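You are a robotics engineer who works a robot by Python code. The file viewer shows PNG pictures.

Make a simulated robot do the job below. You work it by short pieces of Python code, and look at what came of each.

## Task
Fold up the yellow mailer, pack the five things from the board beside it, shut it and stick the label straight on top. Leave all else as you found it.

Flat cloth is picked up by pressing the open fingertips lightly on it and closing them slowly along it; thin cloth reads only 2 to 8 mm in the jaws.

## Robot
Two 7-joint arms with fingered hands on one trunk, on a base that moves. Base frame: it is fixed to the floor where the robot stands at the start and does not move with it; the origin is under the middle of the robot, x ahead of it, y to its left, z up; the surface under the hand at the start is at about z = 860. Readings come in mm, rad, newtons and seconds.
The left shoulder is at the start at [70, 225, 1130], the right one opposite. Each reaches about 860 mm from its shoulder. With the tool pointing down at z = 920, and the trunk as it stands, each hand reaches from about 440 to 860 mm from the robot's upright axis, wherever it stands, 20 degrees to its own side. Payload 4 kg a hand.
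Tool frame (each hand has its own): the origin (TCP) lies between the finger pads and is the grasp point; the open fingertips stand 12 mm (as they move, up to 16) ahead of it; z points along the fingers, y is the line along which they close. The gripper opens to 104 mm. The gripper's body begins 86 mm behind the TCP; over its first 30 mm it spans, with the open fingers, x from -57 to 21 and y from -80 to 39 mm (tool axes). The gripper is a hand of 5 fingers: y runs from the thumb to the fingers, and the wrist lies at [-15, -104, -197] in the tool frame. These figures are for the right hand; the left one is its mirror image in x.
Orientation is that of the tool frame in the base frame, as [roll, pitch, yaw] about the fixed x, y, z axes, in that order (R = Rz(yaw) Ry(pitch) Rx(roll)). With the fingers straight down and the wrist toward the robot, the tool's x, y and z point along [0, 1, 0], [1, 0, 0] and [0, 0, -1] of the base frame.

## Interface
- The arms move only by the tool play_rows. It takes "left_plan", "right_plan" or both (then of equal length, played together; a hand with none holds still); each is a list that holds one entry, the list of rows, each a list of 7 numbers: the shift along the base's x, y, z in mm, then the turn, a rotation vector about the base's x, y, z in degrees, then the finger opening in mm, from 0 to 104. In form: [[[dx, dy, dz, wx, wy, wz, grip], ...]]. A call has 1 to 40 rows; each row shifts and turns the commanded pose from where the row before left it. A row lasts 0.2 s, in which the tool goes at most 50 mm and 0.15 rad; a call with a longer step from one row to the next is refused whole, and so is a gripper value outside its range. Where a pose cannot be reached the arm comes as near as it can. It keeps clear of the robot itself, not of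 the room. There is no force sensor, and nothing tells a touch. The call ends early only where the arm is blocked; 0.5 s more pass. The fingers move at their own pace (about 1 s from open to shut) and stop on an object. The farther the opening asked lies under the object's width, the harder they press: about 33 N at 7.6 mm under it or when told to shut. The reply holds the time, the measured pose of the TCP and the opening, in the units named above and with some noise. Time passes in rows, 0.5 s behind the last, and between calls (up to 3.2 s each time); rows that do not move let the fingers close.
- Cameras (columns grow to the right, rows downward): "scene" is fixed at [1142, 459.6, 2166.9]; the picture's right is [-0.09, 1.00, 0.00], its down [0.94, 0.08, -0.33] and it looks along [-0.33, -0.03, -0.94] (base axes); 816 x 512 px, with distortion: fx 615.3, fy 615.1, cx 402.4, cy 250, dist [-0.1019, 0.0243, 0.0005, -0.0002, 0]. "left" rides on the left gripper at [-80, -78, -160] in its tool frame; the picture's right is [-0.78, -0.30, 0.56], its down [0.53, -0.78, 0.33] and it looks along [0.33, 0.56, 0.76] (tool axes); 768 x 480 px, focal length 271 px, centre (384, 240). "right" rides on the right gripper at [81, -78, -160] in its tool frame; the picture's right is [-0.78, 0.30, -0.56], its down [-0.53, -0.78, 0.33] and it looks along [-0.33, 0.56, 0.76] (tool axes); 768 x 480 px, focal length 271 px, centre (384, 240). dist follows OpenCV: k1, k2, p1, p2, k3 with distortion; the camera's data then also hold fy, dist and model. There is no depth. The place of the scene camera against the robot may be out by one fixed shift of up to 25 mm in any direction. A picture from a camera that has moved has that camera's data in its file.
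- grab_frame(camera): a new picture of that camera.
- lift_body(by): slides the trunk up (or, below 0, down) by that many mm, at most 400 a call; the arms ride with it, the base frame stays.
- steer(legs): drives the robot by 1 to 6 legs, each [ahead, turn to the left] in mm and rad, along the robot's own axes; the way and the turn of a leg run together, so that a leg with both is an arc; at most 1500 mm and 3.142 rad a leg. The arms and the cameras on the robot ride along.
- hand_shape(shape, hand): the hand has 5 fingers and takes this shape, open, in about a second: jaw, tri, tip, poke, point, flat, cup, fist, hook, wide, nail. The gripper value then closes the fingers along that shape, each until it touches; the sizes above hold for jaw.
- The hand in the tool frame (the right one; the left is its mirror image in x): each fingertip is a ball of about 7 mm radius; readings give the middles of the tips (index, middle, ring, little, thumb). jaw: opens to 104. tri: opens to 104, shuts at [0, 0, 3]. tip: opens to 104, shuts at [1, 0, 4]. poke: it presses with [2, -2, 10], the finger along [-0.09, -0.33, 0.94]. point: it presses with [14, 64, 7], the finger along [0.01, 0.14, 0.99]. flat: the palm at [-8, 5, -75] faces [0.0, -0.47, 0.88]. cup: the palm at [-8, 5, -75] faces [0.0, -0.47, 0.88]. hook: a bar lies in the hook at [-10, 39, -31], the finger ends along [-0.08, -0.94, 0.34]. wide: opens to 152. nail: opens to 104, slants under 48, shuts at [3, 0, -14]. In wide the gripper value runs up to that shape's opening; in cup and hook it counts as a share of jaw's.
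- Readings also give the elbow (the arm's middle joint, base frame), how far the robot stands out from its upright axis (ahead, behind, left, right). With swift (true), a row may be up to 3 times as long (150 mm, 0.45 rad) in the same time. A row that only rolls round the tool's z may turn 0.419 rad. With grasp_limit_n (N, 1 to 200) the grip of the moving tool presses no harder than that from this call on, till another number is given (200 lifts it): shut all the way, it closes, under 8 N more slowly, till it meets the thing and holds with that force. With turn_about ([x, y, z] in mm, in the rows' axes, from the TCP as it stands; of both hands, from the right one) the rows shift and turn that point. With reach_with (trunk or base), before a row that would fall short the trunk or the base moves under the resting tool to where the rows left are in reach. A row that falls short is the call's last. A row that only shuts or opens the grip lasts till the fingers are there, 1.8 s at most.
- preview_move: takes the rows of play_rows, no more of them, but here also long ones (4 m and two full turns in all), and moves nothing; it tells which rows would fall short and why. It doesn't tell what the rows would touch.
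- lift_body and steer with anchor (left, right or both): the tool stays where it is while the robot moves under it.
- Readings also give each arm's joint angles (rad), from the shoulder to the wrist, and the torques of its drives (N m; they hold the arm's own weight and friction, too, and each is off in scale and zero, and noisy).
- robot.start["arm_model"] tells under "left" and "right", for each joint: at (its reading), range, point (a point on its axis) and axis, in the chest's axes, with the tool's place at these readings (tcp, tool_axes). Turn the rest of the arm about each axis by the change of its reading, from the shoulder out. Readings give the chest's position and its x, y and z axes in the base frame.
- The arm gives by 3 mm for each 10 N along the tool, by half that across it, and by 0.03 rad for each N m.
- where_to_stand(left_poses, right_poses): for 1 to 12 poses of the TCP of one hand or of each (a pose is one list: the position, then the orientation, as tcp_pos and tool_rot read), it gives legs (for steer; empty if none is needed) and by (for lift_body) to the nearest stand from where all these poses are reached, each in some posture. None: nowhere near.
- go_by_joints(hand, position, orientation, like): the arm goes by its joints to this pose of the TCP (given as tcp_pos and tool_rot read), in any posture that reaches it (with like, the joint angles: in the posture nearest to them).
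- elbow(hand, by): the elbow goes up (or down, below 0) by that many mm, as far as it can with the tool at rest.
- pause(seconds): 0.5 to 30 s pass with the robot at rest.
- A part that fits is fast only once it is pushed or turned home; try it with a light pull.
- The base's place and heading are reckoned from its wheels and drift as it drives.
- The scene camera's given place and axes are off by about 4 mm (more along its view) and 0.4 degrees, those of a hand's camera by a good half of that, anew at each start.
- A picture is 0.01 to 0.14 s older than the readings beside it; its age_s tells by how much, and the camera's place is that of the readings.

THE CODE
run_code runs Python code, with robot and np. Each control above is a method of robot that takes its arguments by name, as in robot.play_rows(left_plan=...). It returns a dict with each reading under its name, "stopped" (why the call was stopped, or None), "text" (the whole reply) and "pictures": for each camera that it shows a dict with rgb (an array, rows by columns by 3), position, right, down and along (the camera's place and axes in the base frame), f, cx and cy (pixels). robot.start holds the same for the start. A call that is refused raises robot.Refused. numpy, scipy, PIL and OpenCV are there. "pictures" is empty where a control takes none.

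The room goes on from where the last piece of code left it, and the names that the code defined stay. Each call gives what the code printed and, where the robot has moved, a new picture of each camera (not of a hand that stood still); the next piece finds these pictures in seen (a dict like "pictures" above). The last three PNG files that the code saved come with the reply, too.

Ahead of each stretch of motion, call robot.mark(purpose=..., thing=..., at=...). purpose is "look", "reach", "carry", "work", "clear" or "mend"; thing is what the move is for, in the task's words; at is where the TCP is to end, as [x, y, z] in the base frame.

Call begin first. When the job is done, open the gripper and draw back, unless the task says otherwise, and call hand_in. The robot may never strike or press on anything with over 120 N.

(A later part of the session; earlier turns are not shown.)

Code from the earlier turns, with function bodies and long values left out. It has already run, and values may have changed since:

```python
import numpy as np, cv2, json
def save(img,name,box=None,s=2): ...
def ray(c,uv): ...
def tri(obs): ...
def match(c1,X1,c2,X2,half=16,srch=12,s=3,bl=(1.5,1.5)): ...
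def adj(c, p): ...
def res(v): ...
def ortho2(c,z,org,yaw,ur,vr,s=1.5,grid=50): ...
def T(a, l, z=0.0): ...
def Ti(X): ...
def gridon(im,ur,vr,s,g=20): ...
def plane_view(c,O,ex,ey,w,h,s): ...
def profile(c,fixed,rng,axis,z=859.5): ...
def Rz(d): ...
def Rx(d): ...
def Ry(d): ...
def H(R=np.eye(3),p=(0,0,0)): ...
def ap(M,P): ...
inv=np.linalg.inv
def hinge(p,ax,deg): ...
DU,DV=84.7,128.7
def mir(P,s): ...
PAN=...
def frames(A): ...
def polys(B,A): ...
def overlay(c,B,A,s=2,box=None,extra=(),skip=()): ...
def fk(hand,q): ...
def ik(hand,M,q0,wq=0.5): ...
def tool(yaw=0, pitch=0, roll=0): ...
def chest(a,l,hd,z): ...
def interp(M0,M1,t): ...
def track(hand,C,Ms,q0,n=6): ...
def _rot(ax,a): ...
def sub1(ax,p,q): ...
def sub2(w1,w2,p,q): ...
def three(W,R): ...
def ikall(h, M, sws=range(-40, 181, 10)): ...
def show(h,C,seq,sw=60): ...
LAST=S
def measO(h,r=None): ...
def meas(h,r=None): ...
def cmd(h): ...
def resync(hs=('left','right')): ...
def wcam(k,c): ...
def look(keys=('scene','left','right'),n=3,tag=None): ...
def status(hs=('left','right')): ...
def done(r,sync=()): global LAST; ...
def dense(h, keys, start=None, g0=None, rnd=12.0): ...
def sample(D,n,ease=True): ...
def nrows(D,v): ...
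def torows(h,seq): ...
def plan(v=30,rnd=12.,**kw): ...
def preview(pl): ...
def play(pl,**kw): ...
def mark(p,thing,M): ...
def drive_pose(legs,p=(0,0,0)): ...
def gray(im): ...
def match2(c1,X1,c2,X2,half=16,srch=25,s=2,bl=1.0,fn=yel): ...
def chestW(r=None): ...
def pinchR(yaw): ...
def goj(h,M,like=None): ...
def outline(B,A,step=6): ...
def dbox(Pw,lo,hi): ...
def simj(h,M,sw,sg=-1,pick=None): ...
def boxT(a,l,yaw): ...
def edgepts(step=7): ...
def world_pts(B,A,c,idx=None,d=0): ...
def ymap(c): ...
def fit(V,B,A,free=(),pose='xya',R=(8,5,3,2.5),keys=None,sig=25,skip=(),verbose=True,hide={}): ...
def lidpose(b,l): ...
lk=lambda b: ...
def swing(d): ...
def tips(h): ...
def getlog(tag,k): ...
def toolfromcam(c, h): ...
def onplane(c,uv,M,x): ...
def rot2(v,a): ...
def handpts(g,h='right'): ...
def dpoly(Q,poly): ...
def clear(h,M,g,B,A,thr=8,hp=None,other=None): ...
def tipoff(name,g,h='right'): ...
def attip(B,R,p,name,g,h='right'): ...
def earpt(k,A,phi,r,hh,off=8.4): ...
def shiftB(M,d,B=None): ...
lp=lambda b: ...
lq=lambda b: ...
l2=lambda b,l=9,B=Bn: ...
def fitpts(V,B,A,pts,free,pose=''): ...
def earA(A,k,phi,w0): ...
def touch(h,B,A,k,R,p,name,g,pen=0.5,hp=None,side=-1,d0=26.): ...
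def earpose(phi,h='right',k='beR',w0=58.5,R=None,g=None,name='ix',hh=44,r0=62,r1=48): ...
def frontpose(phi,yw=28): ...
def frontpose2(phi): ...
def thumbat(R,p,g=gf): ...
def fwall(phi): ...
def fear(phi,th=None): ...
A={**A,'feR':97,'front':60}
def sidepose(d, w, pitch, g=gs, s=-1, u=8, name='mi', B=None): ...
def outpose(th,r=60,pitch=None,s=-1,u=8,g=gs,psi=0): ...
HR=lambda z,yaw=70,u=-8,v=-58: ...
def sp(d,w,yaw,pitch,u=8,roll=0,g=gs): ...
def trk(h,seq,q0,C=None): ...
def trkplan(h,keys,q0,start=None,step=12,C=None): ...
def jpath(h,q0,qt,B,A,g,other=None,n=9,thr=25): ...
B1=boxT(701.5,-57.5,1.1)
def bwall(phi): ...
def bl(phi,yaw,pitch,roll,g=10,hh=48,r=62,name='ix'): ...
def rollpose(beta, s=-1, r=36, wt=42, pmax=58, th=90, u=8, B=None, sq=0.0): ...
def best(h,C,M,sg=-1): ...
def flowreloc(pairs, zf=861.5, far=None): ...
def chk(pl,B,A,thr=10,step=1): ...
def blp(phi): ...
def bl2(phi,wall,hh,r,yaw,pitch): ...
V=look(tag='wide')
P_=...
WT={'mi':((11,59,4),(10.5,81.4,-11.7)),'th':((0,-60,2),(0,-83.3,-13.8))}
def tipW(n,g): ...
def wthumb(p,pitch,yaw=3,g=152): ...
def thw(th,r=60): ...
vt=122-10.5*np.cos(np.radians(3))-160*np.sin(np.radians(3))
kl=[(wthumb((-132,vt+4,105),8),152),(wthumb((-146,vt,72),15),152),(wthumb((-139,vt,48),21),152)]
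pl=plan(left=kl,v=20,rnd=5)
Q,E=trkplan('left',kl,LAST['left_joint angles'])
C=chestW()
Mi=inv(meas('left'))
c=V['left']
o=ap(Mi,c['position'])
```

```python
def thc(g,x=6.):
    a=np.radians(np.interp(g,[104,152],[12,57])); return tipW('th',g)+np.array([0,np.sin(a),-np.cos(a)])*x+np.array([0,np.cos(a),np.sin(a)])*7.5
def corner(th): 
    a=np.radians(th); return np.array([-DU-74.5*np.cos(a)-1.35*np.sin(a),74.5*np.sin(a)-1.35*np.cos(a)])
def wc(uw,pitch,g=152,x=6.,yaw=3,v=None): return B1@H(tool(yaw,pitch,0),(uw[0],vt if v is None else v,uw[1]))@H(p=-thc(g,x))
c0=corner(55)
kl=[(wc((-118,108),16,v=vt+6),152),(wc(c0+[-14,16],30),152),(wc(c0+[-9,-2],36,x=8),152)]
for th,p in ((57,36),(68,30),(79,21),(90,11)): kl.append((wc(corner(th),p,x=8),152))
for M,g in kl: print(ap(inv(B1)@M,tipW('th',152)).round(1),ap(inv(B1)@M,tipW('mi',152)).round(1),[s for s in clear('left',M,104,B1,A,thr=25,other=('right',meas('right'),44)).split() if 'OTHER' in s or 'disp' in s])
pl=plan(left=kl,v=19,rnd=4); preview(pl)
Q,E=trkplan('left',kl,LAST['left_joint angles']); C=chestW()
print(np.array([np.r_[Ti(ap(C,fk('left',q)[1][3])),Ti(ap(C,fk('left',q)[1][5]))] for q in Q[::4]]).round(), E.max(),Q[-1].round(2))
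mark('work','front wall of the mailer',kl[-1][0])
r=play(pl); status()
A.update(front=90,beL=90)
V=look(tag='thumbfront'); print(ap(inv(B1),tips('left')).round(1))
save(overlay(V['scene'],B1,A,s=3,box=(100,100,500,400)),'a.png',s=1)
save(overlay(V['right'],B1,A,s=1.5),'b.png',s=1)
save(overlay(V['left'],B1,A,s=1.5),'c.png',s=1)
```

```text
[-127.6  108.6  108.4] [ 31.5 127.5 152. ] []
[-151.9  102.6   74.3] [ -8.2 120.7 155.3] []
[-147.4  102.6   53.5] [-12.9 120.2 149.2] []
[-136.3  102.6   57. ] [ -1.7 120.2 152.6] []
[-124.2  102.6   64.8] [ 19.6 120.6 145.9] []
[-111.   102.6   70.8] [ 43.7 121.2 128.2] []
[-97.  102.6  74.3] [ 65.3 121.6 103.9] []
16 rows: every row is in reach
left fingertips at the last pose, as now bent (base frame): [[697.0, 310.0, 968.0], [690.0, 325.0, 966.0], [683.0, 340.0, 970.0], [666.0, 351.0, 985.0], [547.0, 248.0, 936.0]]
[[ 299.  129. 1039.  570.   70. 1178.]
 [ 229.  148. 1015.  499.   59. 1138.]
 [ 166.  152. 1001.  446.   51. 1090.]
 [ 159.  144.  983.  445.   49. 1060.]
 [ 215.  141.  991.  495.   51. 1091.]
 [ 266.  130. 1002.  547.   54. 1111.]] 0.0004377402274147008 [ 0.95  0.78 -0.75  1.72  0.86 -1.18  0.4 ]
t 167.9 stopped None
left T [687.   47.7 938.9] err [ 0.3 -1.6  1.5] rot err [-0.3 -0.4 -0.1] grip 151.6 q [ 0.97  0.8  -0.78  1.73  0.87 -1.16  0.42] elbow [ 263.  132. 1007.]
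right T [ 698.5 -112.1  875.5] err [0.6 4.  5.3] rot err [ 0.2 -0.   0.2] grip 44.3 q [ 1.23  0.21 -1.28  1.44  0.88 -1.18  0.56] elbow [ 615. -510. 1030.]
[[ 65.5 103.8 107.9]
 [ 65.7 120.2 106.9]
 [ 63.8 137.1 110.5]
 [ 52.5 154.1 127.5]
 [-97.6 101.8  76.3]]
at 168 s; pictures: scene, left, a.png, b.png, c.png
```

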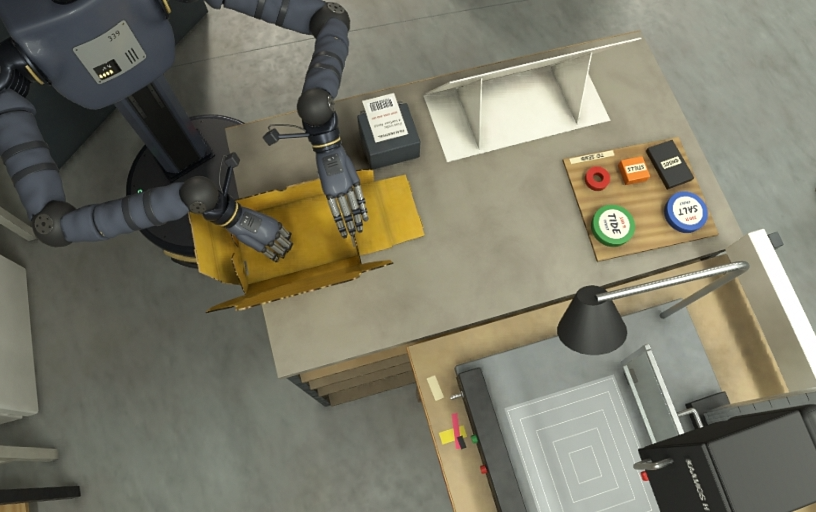

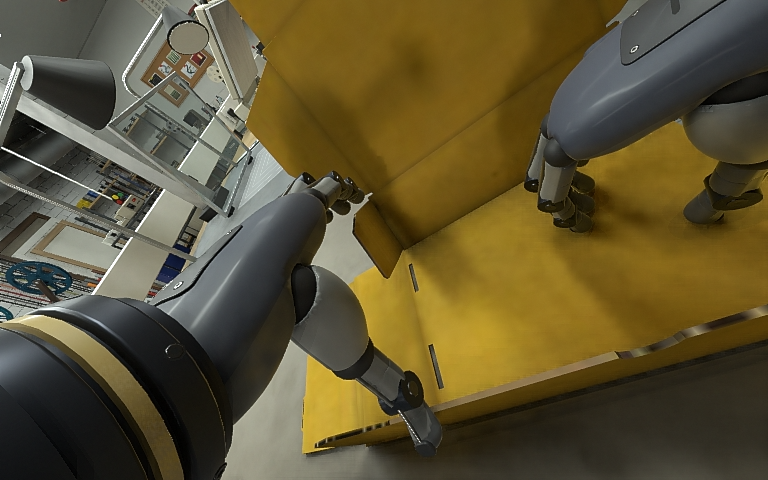

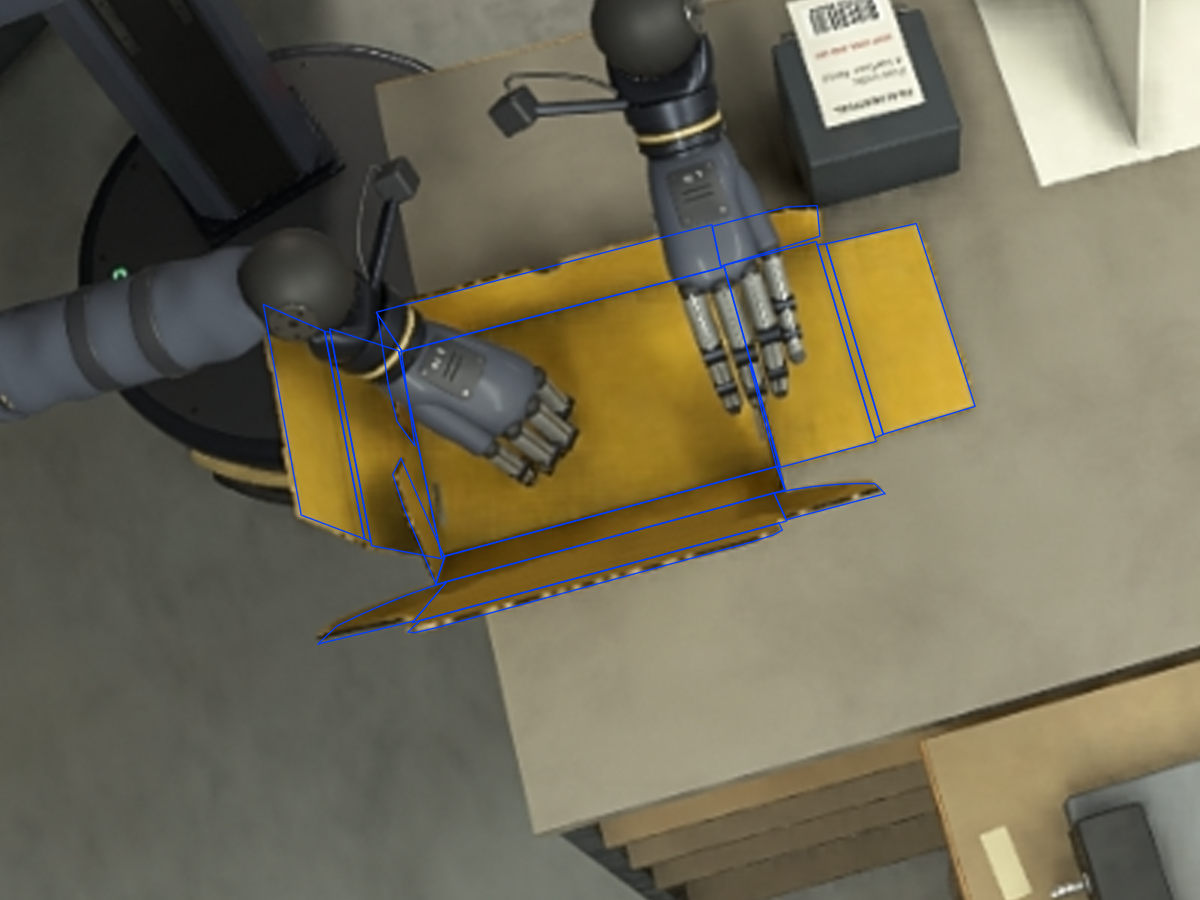

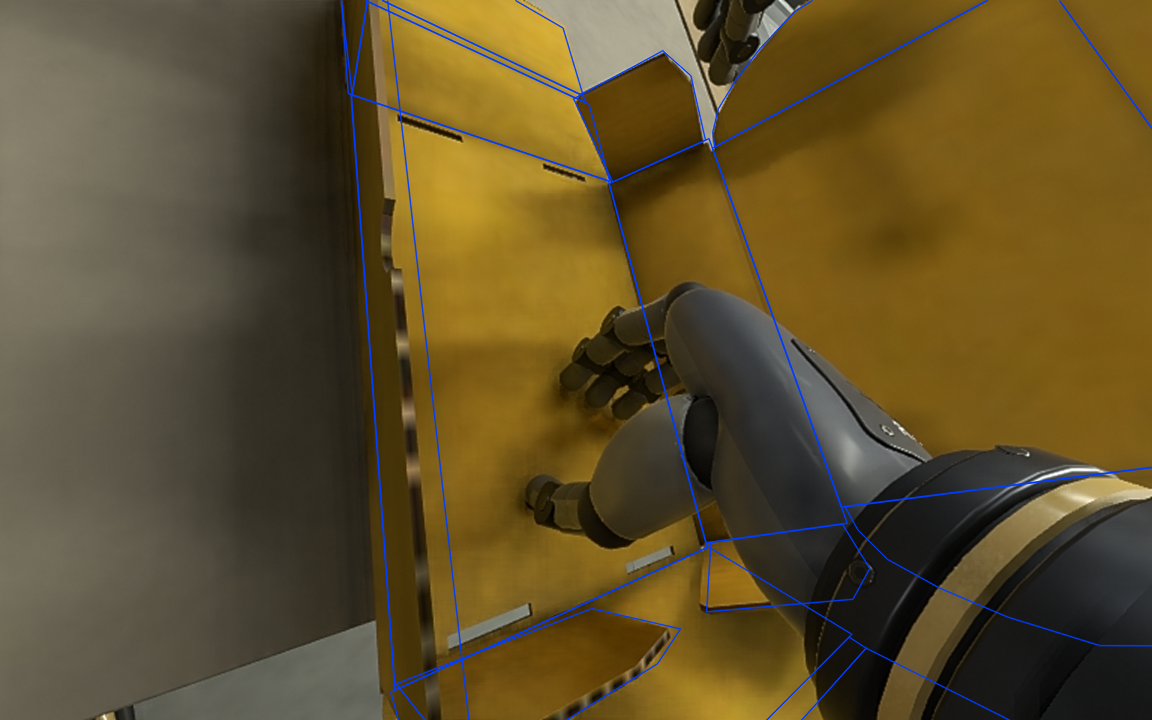

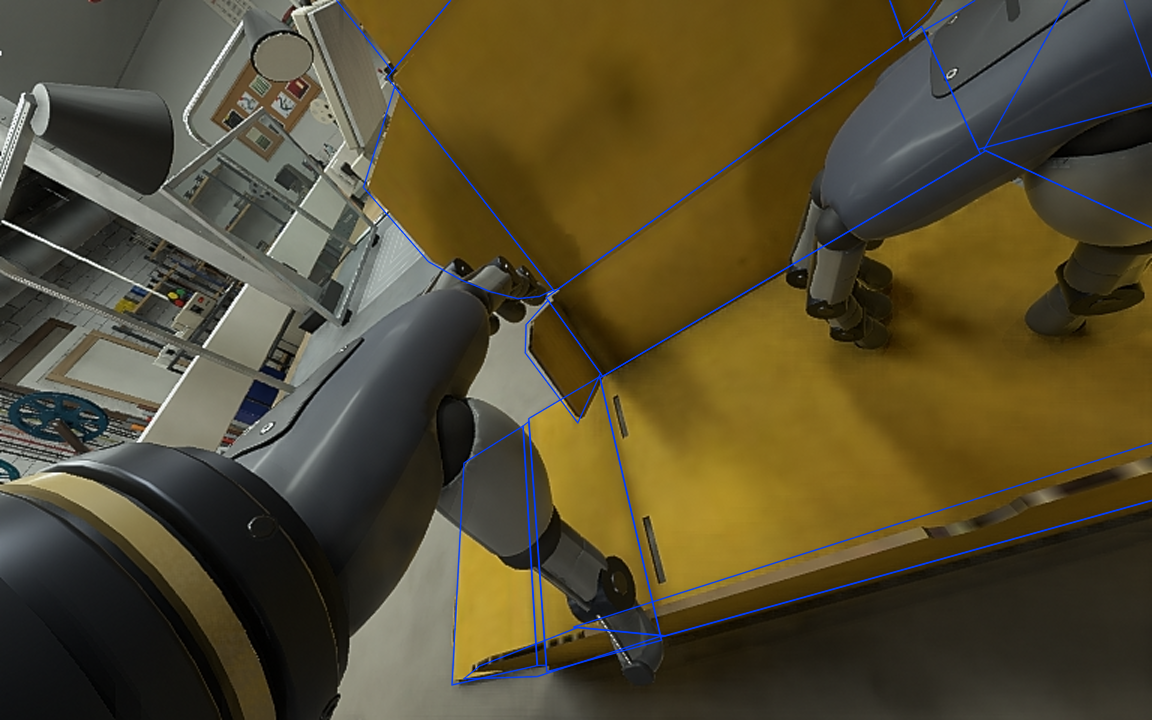

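```python
from scipy.optimize import fsolve
def hold(thuw,fuw,x=8.,yaw=3,vf=122.5):
    def f(z):
        g,p=z; R=tool(yaw,p,0); d=R@(tipW('mi',g)-thc(g,x)); return [d[0]-(fuw[0]-thuw[0]),d[2]-(fuw[1]-thuw[1])]
    g,p=fsolve(f,[130,5]); gg=min(g,152)
    M=B1@H(tool(yaw,p,0),(fuw[0],vf,fuw[1]))@H(p=-tipW('mi',gg)); return M,float(gg),g,p
def earpt(th,hh,s): a=np.radians(th); return np.array([DU+hh*np.cos(a)-s*np.sin(a),hh*np.sin(a)+s*np.cos(a)])
cth=np.array([-83.,73.])   # as commanded this puts the wall at about 89 degrees
kl=[]
for fuw,cc in (((70.5,99),cth),((70.5,92.5),cth),(earpt(68,71,60.5),cth+[-.5,0]),(earpt(79,72,58.3),cth+[-1,-1]),(earpt(88,72.5,56),cth+[-1.5,-2])):
    M,g,g0,p=hold(cc,fuw,vf=123.5); kl.append((M,g)); print(np.round(fuw,1),round(g0,1),round(p,1),ap(inv(B1),M[:3,3]).round(1),ap(inv(B1)@M,tipW('th',g)).round(1))
print(clear('right',meas('right'),44,B1,{**A,'back':93},thr=30))
pl=plan(left=kl,v=7,rnd=2); preview(pl)
```

```text
[70.5 99. ] 153.6 9.6 [ -7.5 108.9  73.2] [-92.4 104.5  73.4]
[70.5 92.5] 152.6 7.3 [ -8.5 108.9  69.9] [-93.3 104.4  73.6]
[55.2 88.5] 137.1 7.5 [-17.7 109.   74.2] [-94.2 105.   70.9]
[41.2 81.8] 122.2 6.9 [-25.4 109.2  74.5] [-93.9 105.6  67.4]
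[31.3 74.4] 111.2 5.2 [-30.5 109.3  71.9] [-93.7 106.   65. ]
base:miT-1 back:liP19 lid:liP15 inR:wrist29 table:miT1
8 rows: every row is in reach
left fingertips at the last pose, as now bent (base frame): [[681.0, 306.0, 956.0], [675.0, 322.0, 955.0], [668.0, 337.0, 959.0], [653.0, 349.0, 977.0], [528.0, 243.0, 941.0]]
at 168 s; pictures: scene
```

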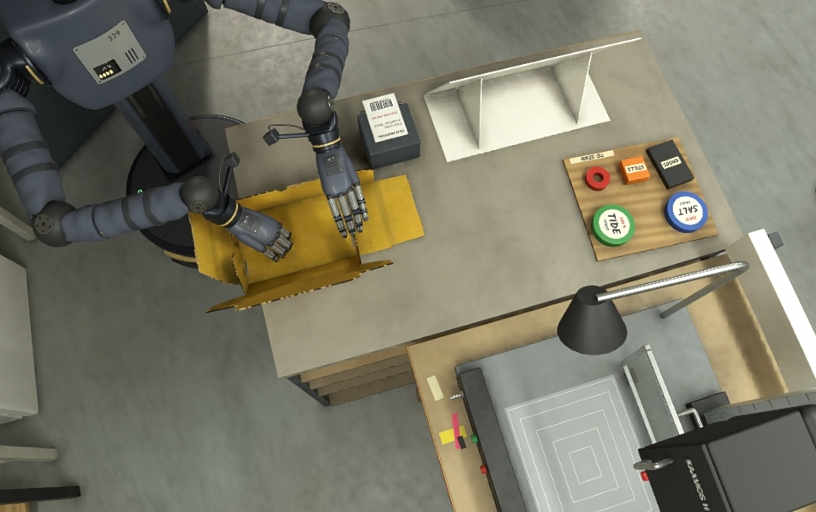

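```python
seq=[(interp(cmd('left'),kl[0][0],0.6),152.),(interp(kl[0][0],kl[1][0],0.4),152.),(kl[1][0],152.),(kl[1][0],152.)]
ths=np.array([58,68,79,88]); 
gsq=[k[1] for k in kl[1:]]
for g in np.linspace(152,gsq[-1],12)[1:]:
    t=np.interp(-g,-np.array(gsq),np.arange(4)); i=min(int(t),2); seq.append((interp(kl[1+i][0],kl[2+i][0],t-i),float(g)))
mark('work','back wall of the mailer, by its left ear',seq[-1][0])
r=play({'left':seq}); status(); print(LAST['left_fingertips'])
A.update(front=90,back=88)
V=look(tag='hold1'); print(ap(inv(B1),tips('left')).round(1))
save(overlay(V['scene'],B1,A,s=3,box=(100,100,500,400)),'a.png',s=1)
save(overlay(V['right'],B1,A,s=1.5),'b.png',s=1)
save(overlay(V['left'],B1,A,s=1.5),'c.png',s=1)
```

```text
t 171.4 stopped None
left T [667.9  49.8 936.3] err [-0.4 -1.7  3.2] rot err [-0.1 -0.7  0.3] grip 144.7 q [ 0.99  0.8  -0.78  1.73  0.92 -1.26  0.41] elbow [ 267.  138. 1011.]
right T [ 698.3 -112.2  875.5] err [0.5 3.8 5.3] rot err [ 0.3 -0.2  0.2] grip 44.3 q [ 1.23  0.21 -1.28  1.44  0.87 -1.17  0.56] elbow [ 616. -513. 1029.]
[[-6.3, 75.6, -8.2], [10.8, 78.8, -9.8], [27.2, 74.4, -9.1], [42.8, 69.7, -29.1], [-0.3, -75.2, -7.4]]
[[  43.1  105.9   91. ]
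 [  45.1  123.2   92.8]
 [  39.9  139.3   91.5]
 [  32.3  154.6  110.9]
 [-107.   103.3   74.8]]
at 171 s; pictures: scene, left, a.png, b.png, c.png
```

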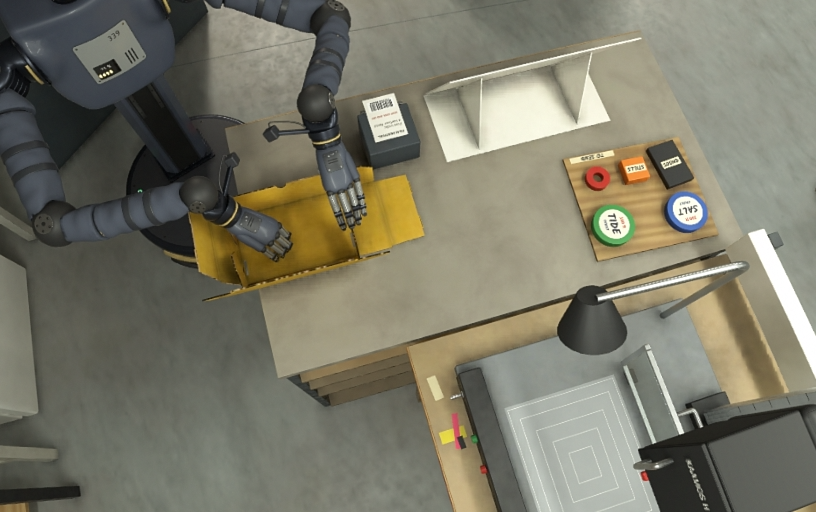

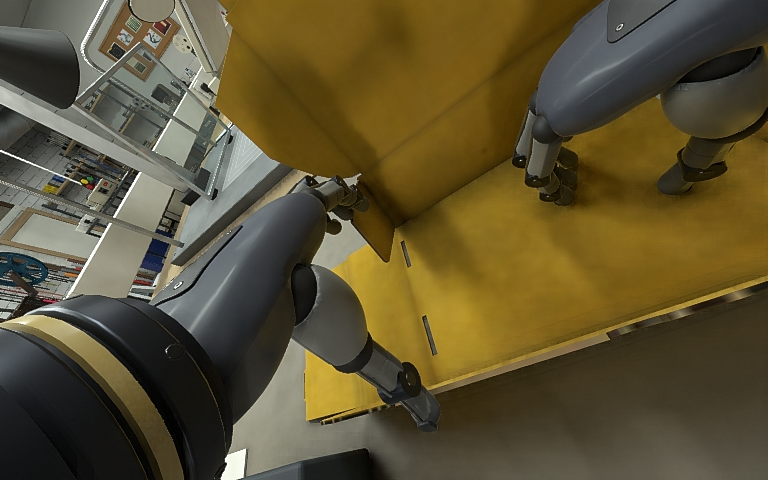

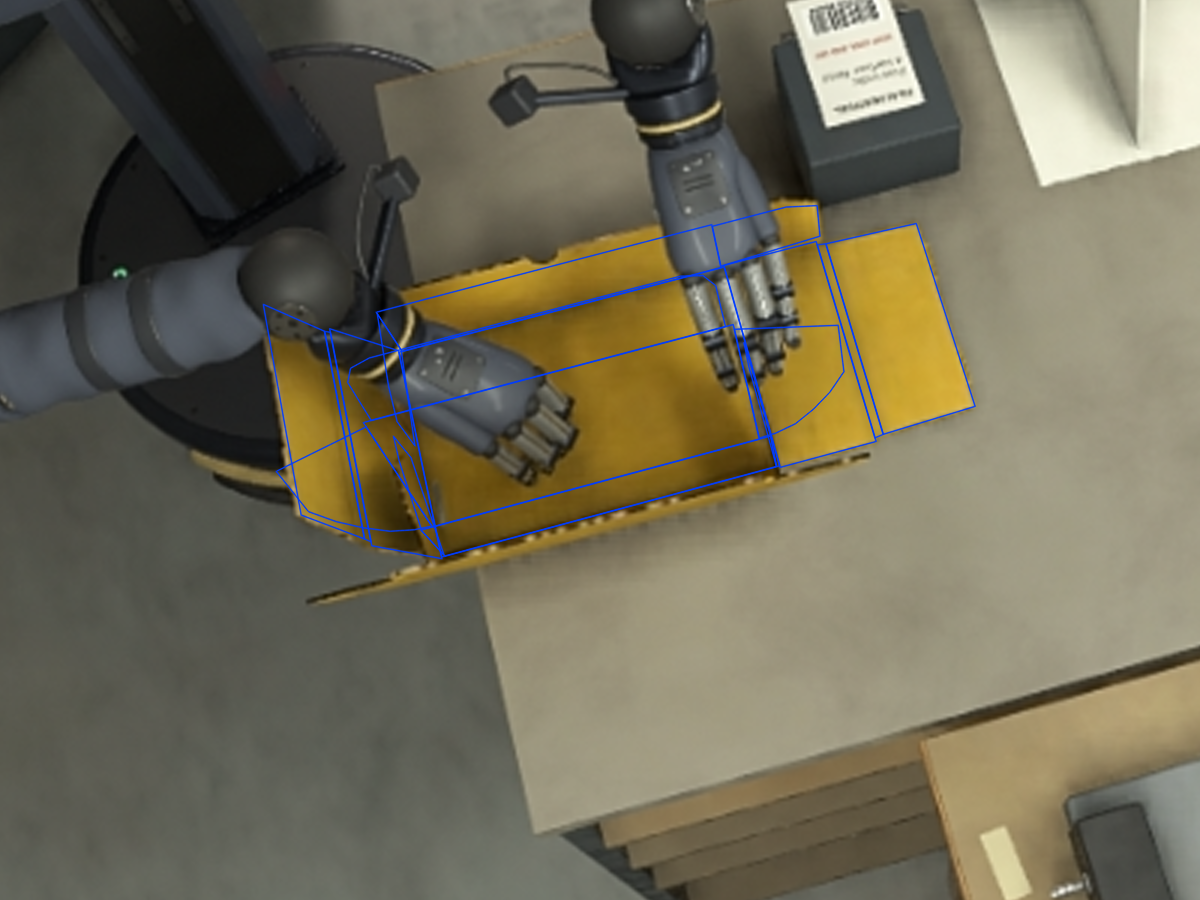

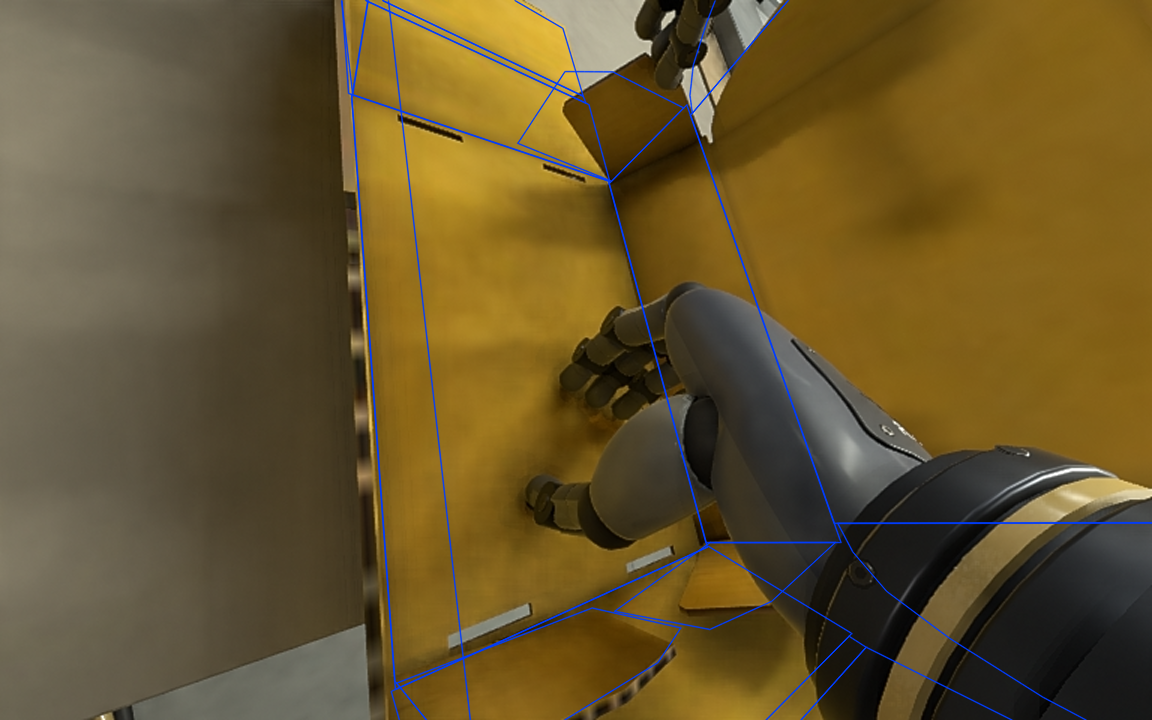

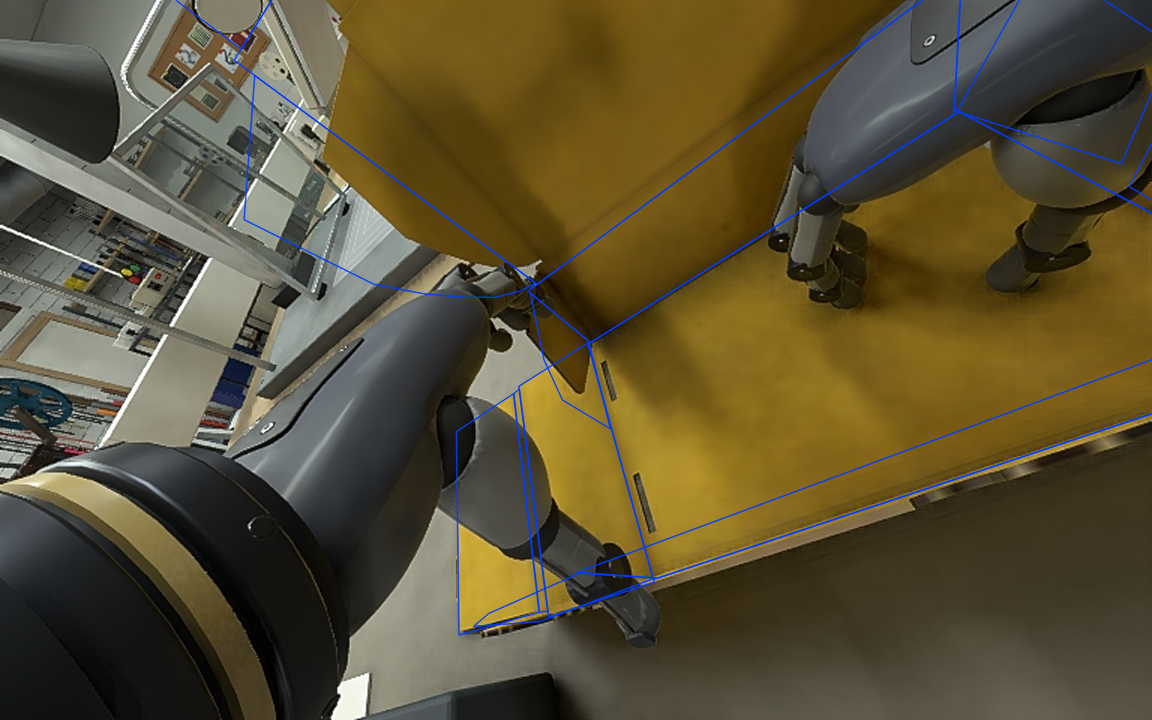

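```python
A.update(back=64,front=78)
B2,A2=fitpts(V,B1,A,[('scene','dustR',(295,-183.3),(100+307/3-.33,100+602/3-.33)),('scene','dustL',(295,183.3),(100+869/3-.33,100+456/3-.33)),('right','beL',(141.7,206),(645/1.5,54/1.5)),('right','beL',(93,207),(566/1.5,103/1.5)),('left','beL',(93,207),(580/1.5,393/1.5)),('right','beR',(93,-207),(682/1.5,608/1.5))],['back','lid','beL','beR'])
save(V['right']['rgb'],'a.png',box=(360,0,500,130),s=7)
save(V['left']['rgb'],'b.png',box=(290,150,430,290),s=7)
save(overlay(V['left'],B1,{**A2,'front':78},s=1.5),'c.png',s=1)
for nm,p in (('mcp',(530,540)),('ip',(597,572)),('tip',(638,622))):
    Mi=inv(meas('left')); c=V['left']; o=ap(Mi,c['position']); d=Mi[:3,:3]@ray(c,np.array(p)/1.5); print(nm,(o+d*(0-o[0])/d[0]).round(1))
```

```text
box [701.5 -57.5 861.2] rpy [0.  0.  1.1] {'back': 64.6, 'lid': 7.3, 'beL': 92.0, 'beR': 85.7} res [-0.5  0.5  1.7 -0.8 -1.5 -0.3 -2.2  2.4 -0.6  0.7  3.6 -1. ]
mcp [  0.  -46.5 -56.1]
ip [  0.  -57.6 -24.3]
tip [  0.  -75.2  -7.4]
at 171 s; pictures: a.png, b.png, c.png
```

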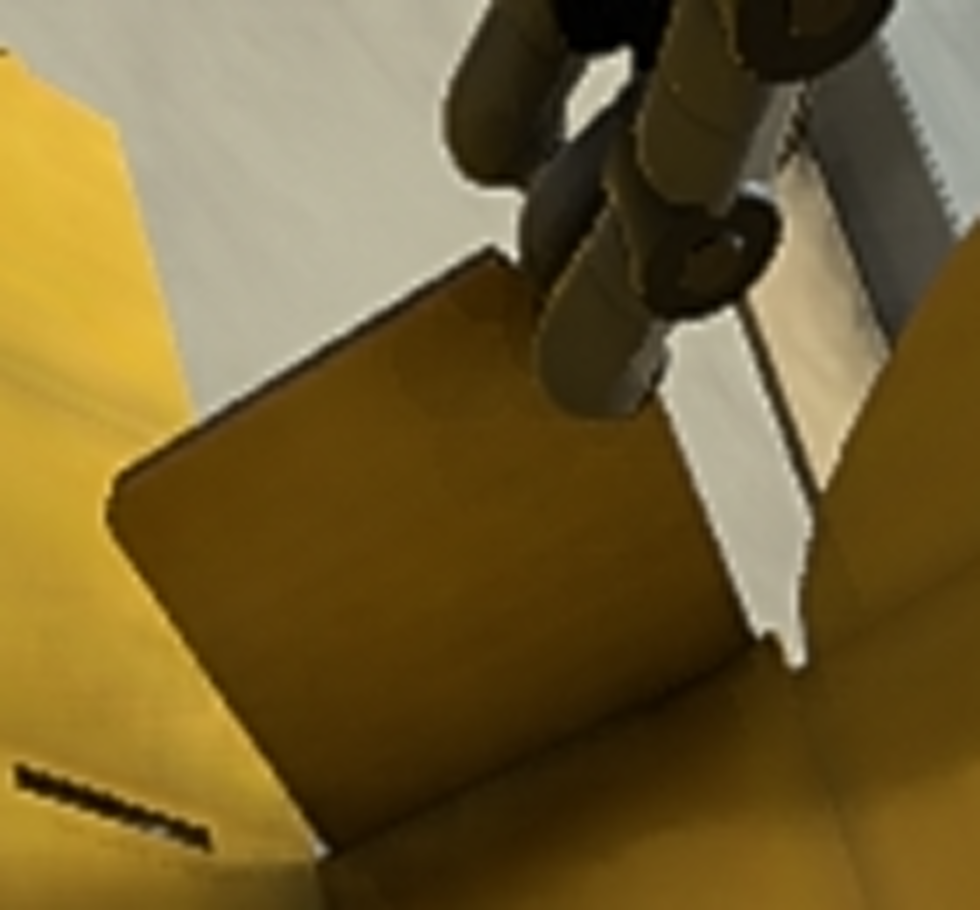

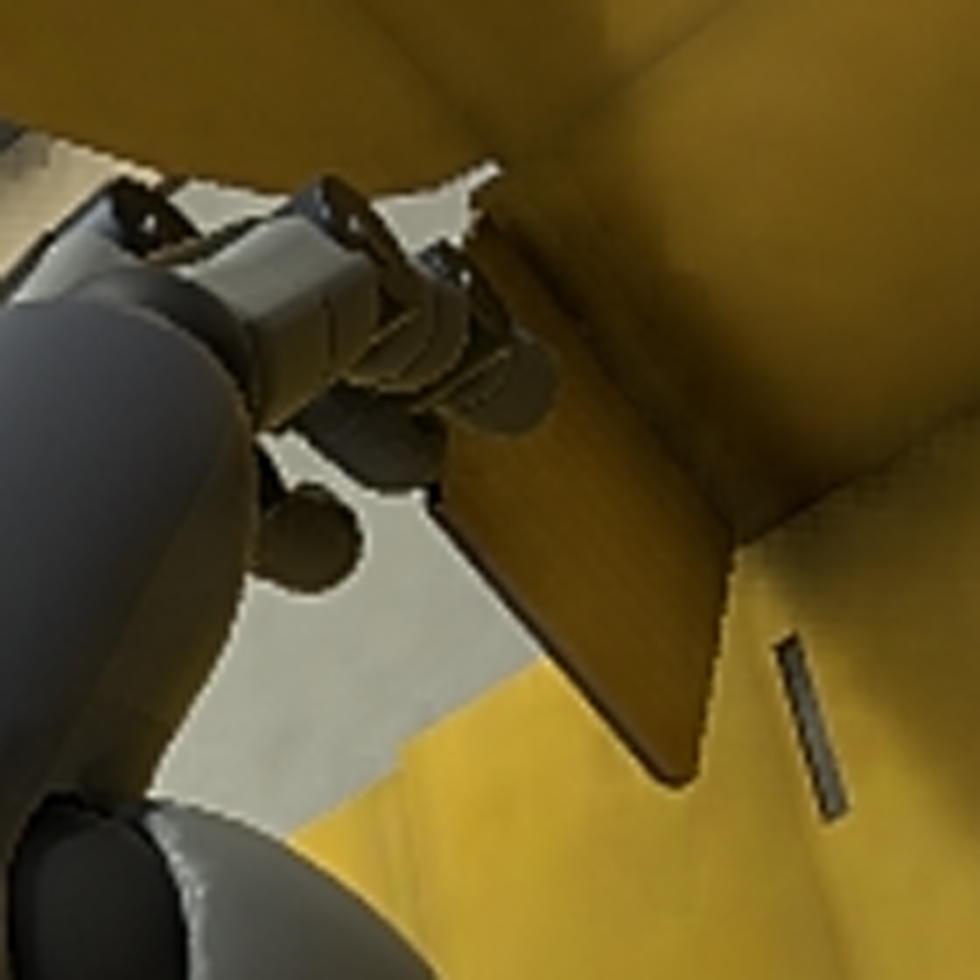

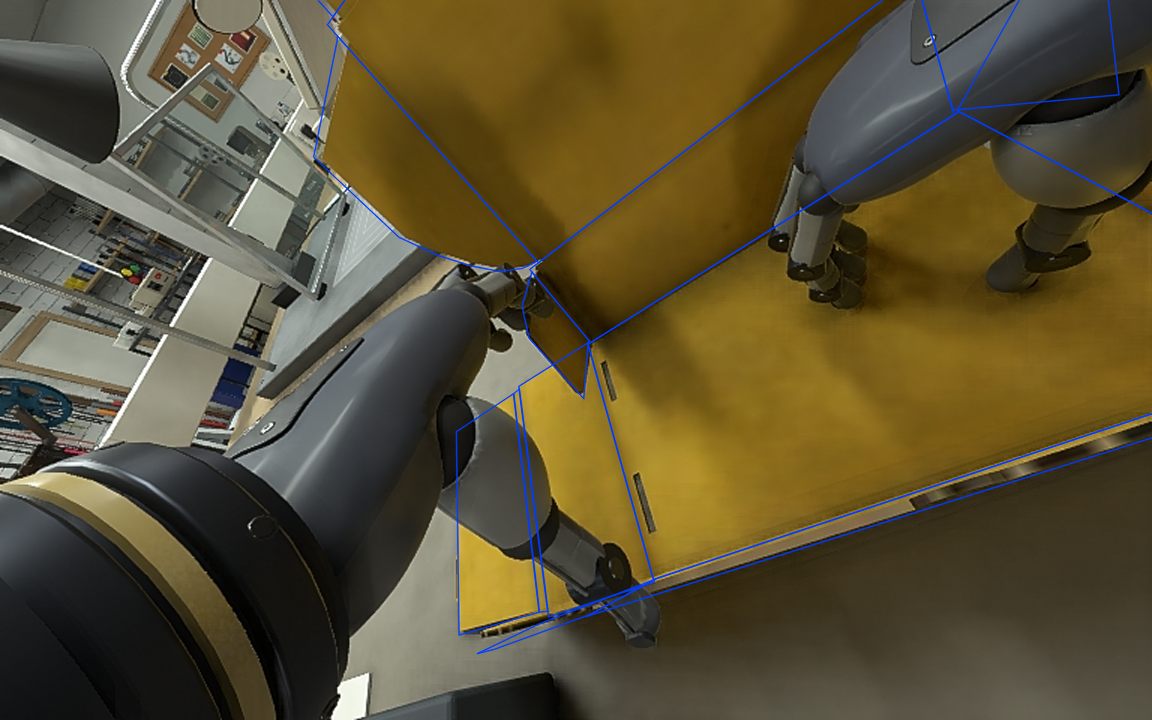

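```python
OFFL=np.array([0,-1.2,2.0])   # measured minus commanded, box axes
def hold2(ub,wb,f,vf=122.5,yaw=None):
    d0=tipW('mi',152)-tipW('th',152); d0=np.array([10.5,164.7,2.1])
    if yaw is None:
        y,p=fsolve(lambda z:(tool(z[0],z[1],0)@d0)[[0,2]]-[f[0]-ub,f[1]-wb],[25,2])
    else:
        y=yaw; p=fsolve(lambda z:(tool(y,z[0],0)@d0)[2]-(f[1]-wb),[5])[0]
    M=B1@H(tool(y,p,0),np.array([f[0],vf,f[1]])-OFFL)@H(p=-np.array([10.5,81.4,-11.7])); return M,y,p
def show2(M):
    Mm=shiftB(M,OFFL,B1); return ap(inv(B1)@Mm,[0,-83.3,-13.8]).round(1),ap(inv(B1)@Mm,[10.5,81.4,-11.7]).round(1)
k1=[(hold2(-104,74,(56,103),yaw=3)[0],152),(hold2(-96,74.5,(67.5,99),yaw=3)[0],152),(hold2(-96,74.5,(67.5,89.5),yaw=3)[0],152)]
k2=[]
for th,s in ((67,53.7),(71,53),(76,52.4),(82,51.6),(87,50.8),(91,50.2)):
    f=earpt(th,77.9-0.0614*s-1.0,s); M,y,p=hold2(np.interp(th,[65,76],[-96.5,-98.6]),74.5,f); k2.append((M,152)); print(th,round(y,1),round(p,1),*show2(M),[x for x in clear('left',M,104,B1,A,thr=40,other=('right',meas('right'),44)).split() if 'OTHER' in x])
for M,g in k1: print(*show2(M))
pl1=plan(left=k1,v=9,rnd=2); print([round(g) for M,g in pl1['left']])
pl1['left']=[(M,152.) for M,g in pl1['left']]
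preview(pl1)
mark('reach','top edge of the back-left ear',k1[-1][0])
r=play(pl1); status(); print(ap(inv(B1),tips('left')).round(1))
V=look(tag='land2')
save(V['right']['rgb'],'a.png',box=(360,0,500,130),s=7)
save(V['left']['rgb'],'b.png',box=(290,150,430,290),s=7)
save(overlay(V['left'],B1,{**A,'back':65,'front':90},s=1.5),'c.png',s=1)
```

```text
67 8.2 5.7 [-96.9  88.6  74.5] [ 64.  122.5  88.7] ['OTHER:cam31']
71 14.7 5.0 [-97.6  70.7  74.5] [ 58.6 122.5  86.9] ['OTHER:cam20']
76 20.5 4.1 [-98.6  55.   74.5] [ 51.7 122.5  84.2] ['OTHER:cam15']
82 26.6 2.7 [-98.6  39.4  74.5] [ 43.9 122.5  80.2] ['OTHER:cam17']
87 30.6 1.4 [-98.6  29.6  74.5] [ 37.8 122.5  76.3] ['OTHER:cam20']
91 33.3 0.2 [-98.6  23.2  74.5] [ 33.2 122.5  72.9] ['OTHER:cam18']
[-105.4  103.5   74. ] [ 56.  122.5 103. ]
[-94.6 103.5  74.5] [ 67.5 122.5  99. ]
[-95.8 103.4  74.5] [ 67.5 122.5  89.5]
[117, 128, 141, 152, 152, 152, 152, 152]
8 rows: every row is in reach
left fingertips at the last pose, as now bent (base frame): [[693.0, 310.0, 947.0], [689.0, 327.0, 948.0], [679.0, 340.0, 947.0], [667.0, 352.0, 966.0], [555.0, 254.0, 930.0]]
t 173.5 stopped None
left T [687.8  50.5 932.7] err [ 0.2 -0.8  4.1] rot err [-0.4  0.1  0.3] grip 151.6 q [ 1.02  0.75 -0.8   1.65  0.91 -1.25  0.38] elbow [ 281.  127. 1011.]
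right T [ 698.2 -112.4  875.7] err [0.4 3.6 5.5] rot err [ 0.3 -0.1  0.2] grip 43.5 q [ 1.23  0.21 -1.28  1.44  0.87 -1.17  0.56] elbow [ 616. -513. 1029.]
[[ 68.6 107.2  93.2]
 [ 69.1 123.8  92.2]
 [ 67.1 140.6  96.8]
 [ 57.1 157.4 114.1]
 [-96.6 103.8  77.6]]
at 173 s; pictures: scene, left, a.png, b.png, c.png
```

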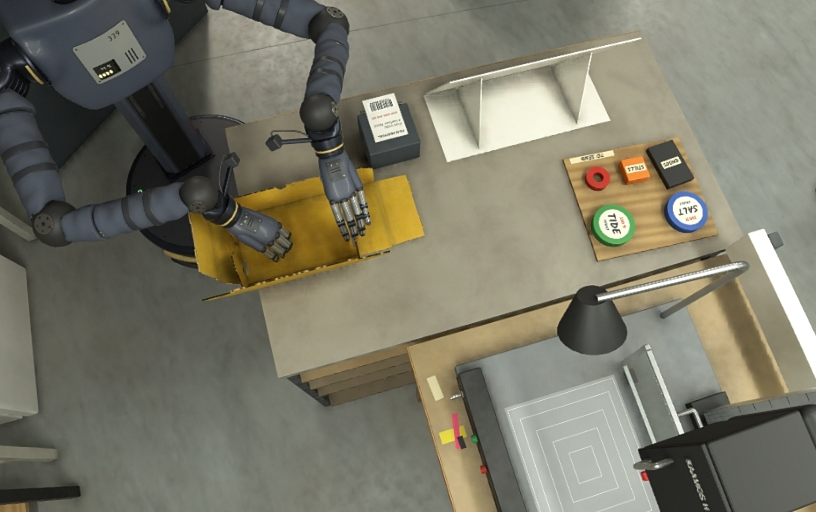

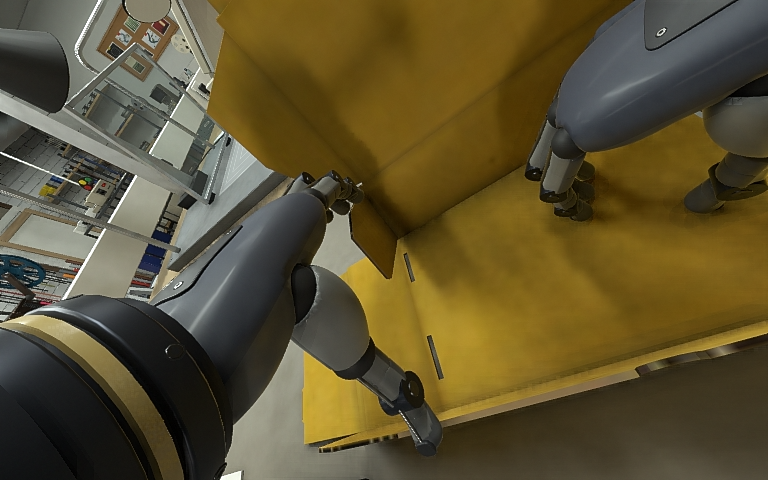

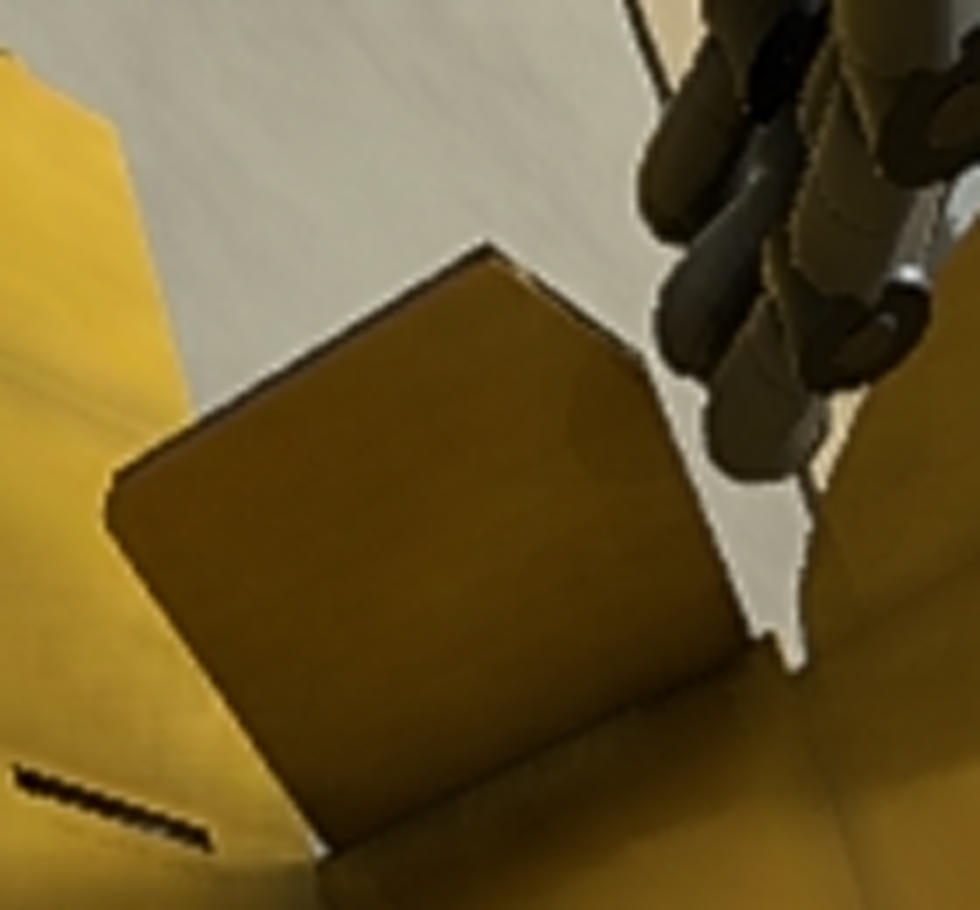

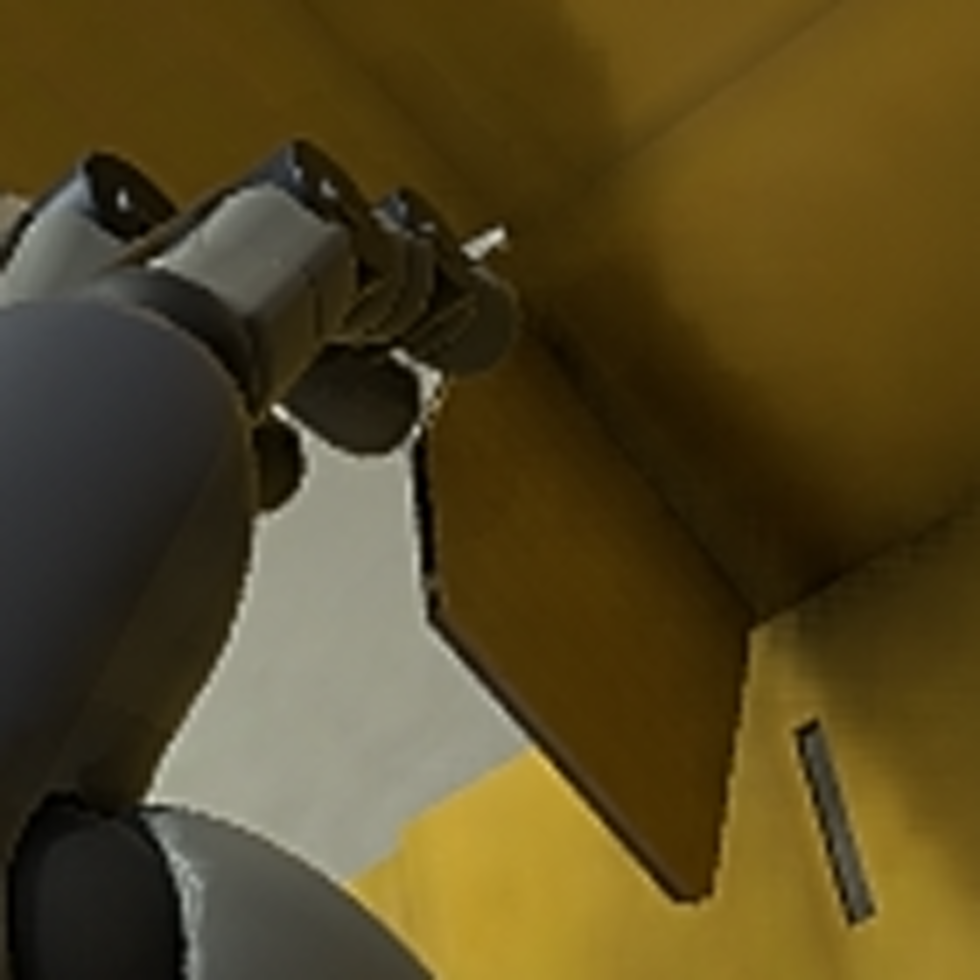

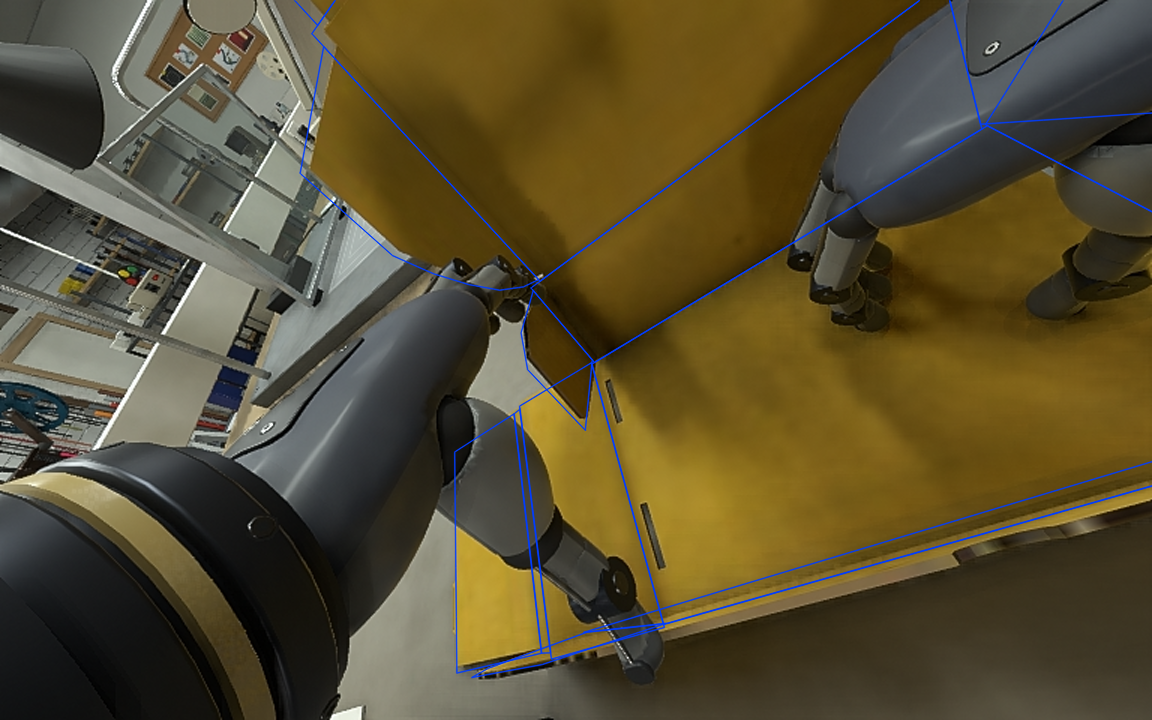

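```python
OFFL=np.array([0.8,0.3,4.3])
k2=[(hold2(-96,74.5,(68,88),vf=122,yaw=3)[0],152)]
for th,s in ((67.5,53.2),(71,52.6),(76,52),(82,51.2),(87,50.4),(91,49.8)):
    f=earpt(th,77.9-0.0614*s-2.0,s); M,y,p=hold2(np.interp(th,[65,76],[-96.3,-97.8]),74.0,f,vf=122); k2.append((M,152)); print(th,round(y,1),round(p,1),*show2(M))
pl=plan(left=k2,v=11,rnd=2); preview(pl)
mark('work','back wall of the mailer, by its left ear',k2[-1][0])
r=play(pl); status(); print(ap(inv(B1),tips('left')).round(1),LAST['left_fingertips'])
A.update(back=90,front=88,lid=7)
V=look(tag='hold2')
save(overlay(V['scene'],B1,A,s=3,box=(100,100,500,400)),'a.png',s=1)
save(overlay(V['right'],B1,A,s=1.5),'b.png',s=1)
save(overlay(V['left'],B1,A,s=1.5),'c.png',s=1)
```

```text
67.5 9.8 5.4 [-96.6  83.7  74. ] [ 63.3 122.   87.5]
71 15.2 4.9 [-97.1  68.7  74. ] [ 58.6 122.   85.8]
76 21.1 3.9 [-97.8  53.   74. ] [ 51.8 122.   83.1]
82 27.0 2.5 [-97.8  37.9  74. ] [ 44.1 122.   79.2]
87 30.9 1.2 [-97.8  28.5  74. ] [ 38.2 122.   75.3]
91 33.6 0.0 [-97.8  22.2  74. ] [ 33.6 122.   72. ]
14 rows: every row is in reach
left fingertips at the last pose, as now bent (base frame): [[674.0, 304.0, 933.0], [661.0, 315.0, 932.0], [648.0, 324.0, 936.0], [628.0, 328.0, 954.0], [574.0, 172.0, 933.0]]
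t 176.8 stopped None
left T [670.9   7.9 920.5] err [ 0.5 -1.9  3.4] rot err [ 0.7 -0.9  0.5] grip 152.2 q [ 1.03  0.6  -0.88  1.76  0.56 -1.67  1.02] elbow [ 320.   98. 1000.]
right T [ 698.4 -112.3  875.5] err [0.6 3.7 5.3] rot err [ 0.1 -0.1  0.3] grip 44.9 q [ 1.23  0.21 -1.28  1.44  0.88 -1.17  0.56] elbow [ 615. -510. 1032.]
[[ 41.4 106.9  74.5]
 [ 33.3 121.4  73.5]
 [ 23.3 135.   78.1]
 [  7.4 145.2  95.2]
 [-99.4  19.1  72.1]] [[-5.8, 81.8, -13.6], [10.8, 83.2, -12.6], [27.6, 82.6, -17.3], [44.9, 75.5, -34.7], [0.3, -84.0, -14.5]]
at 177 s; pictures: scene, left, a.png, b.png, c.png
```

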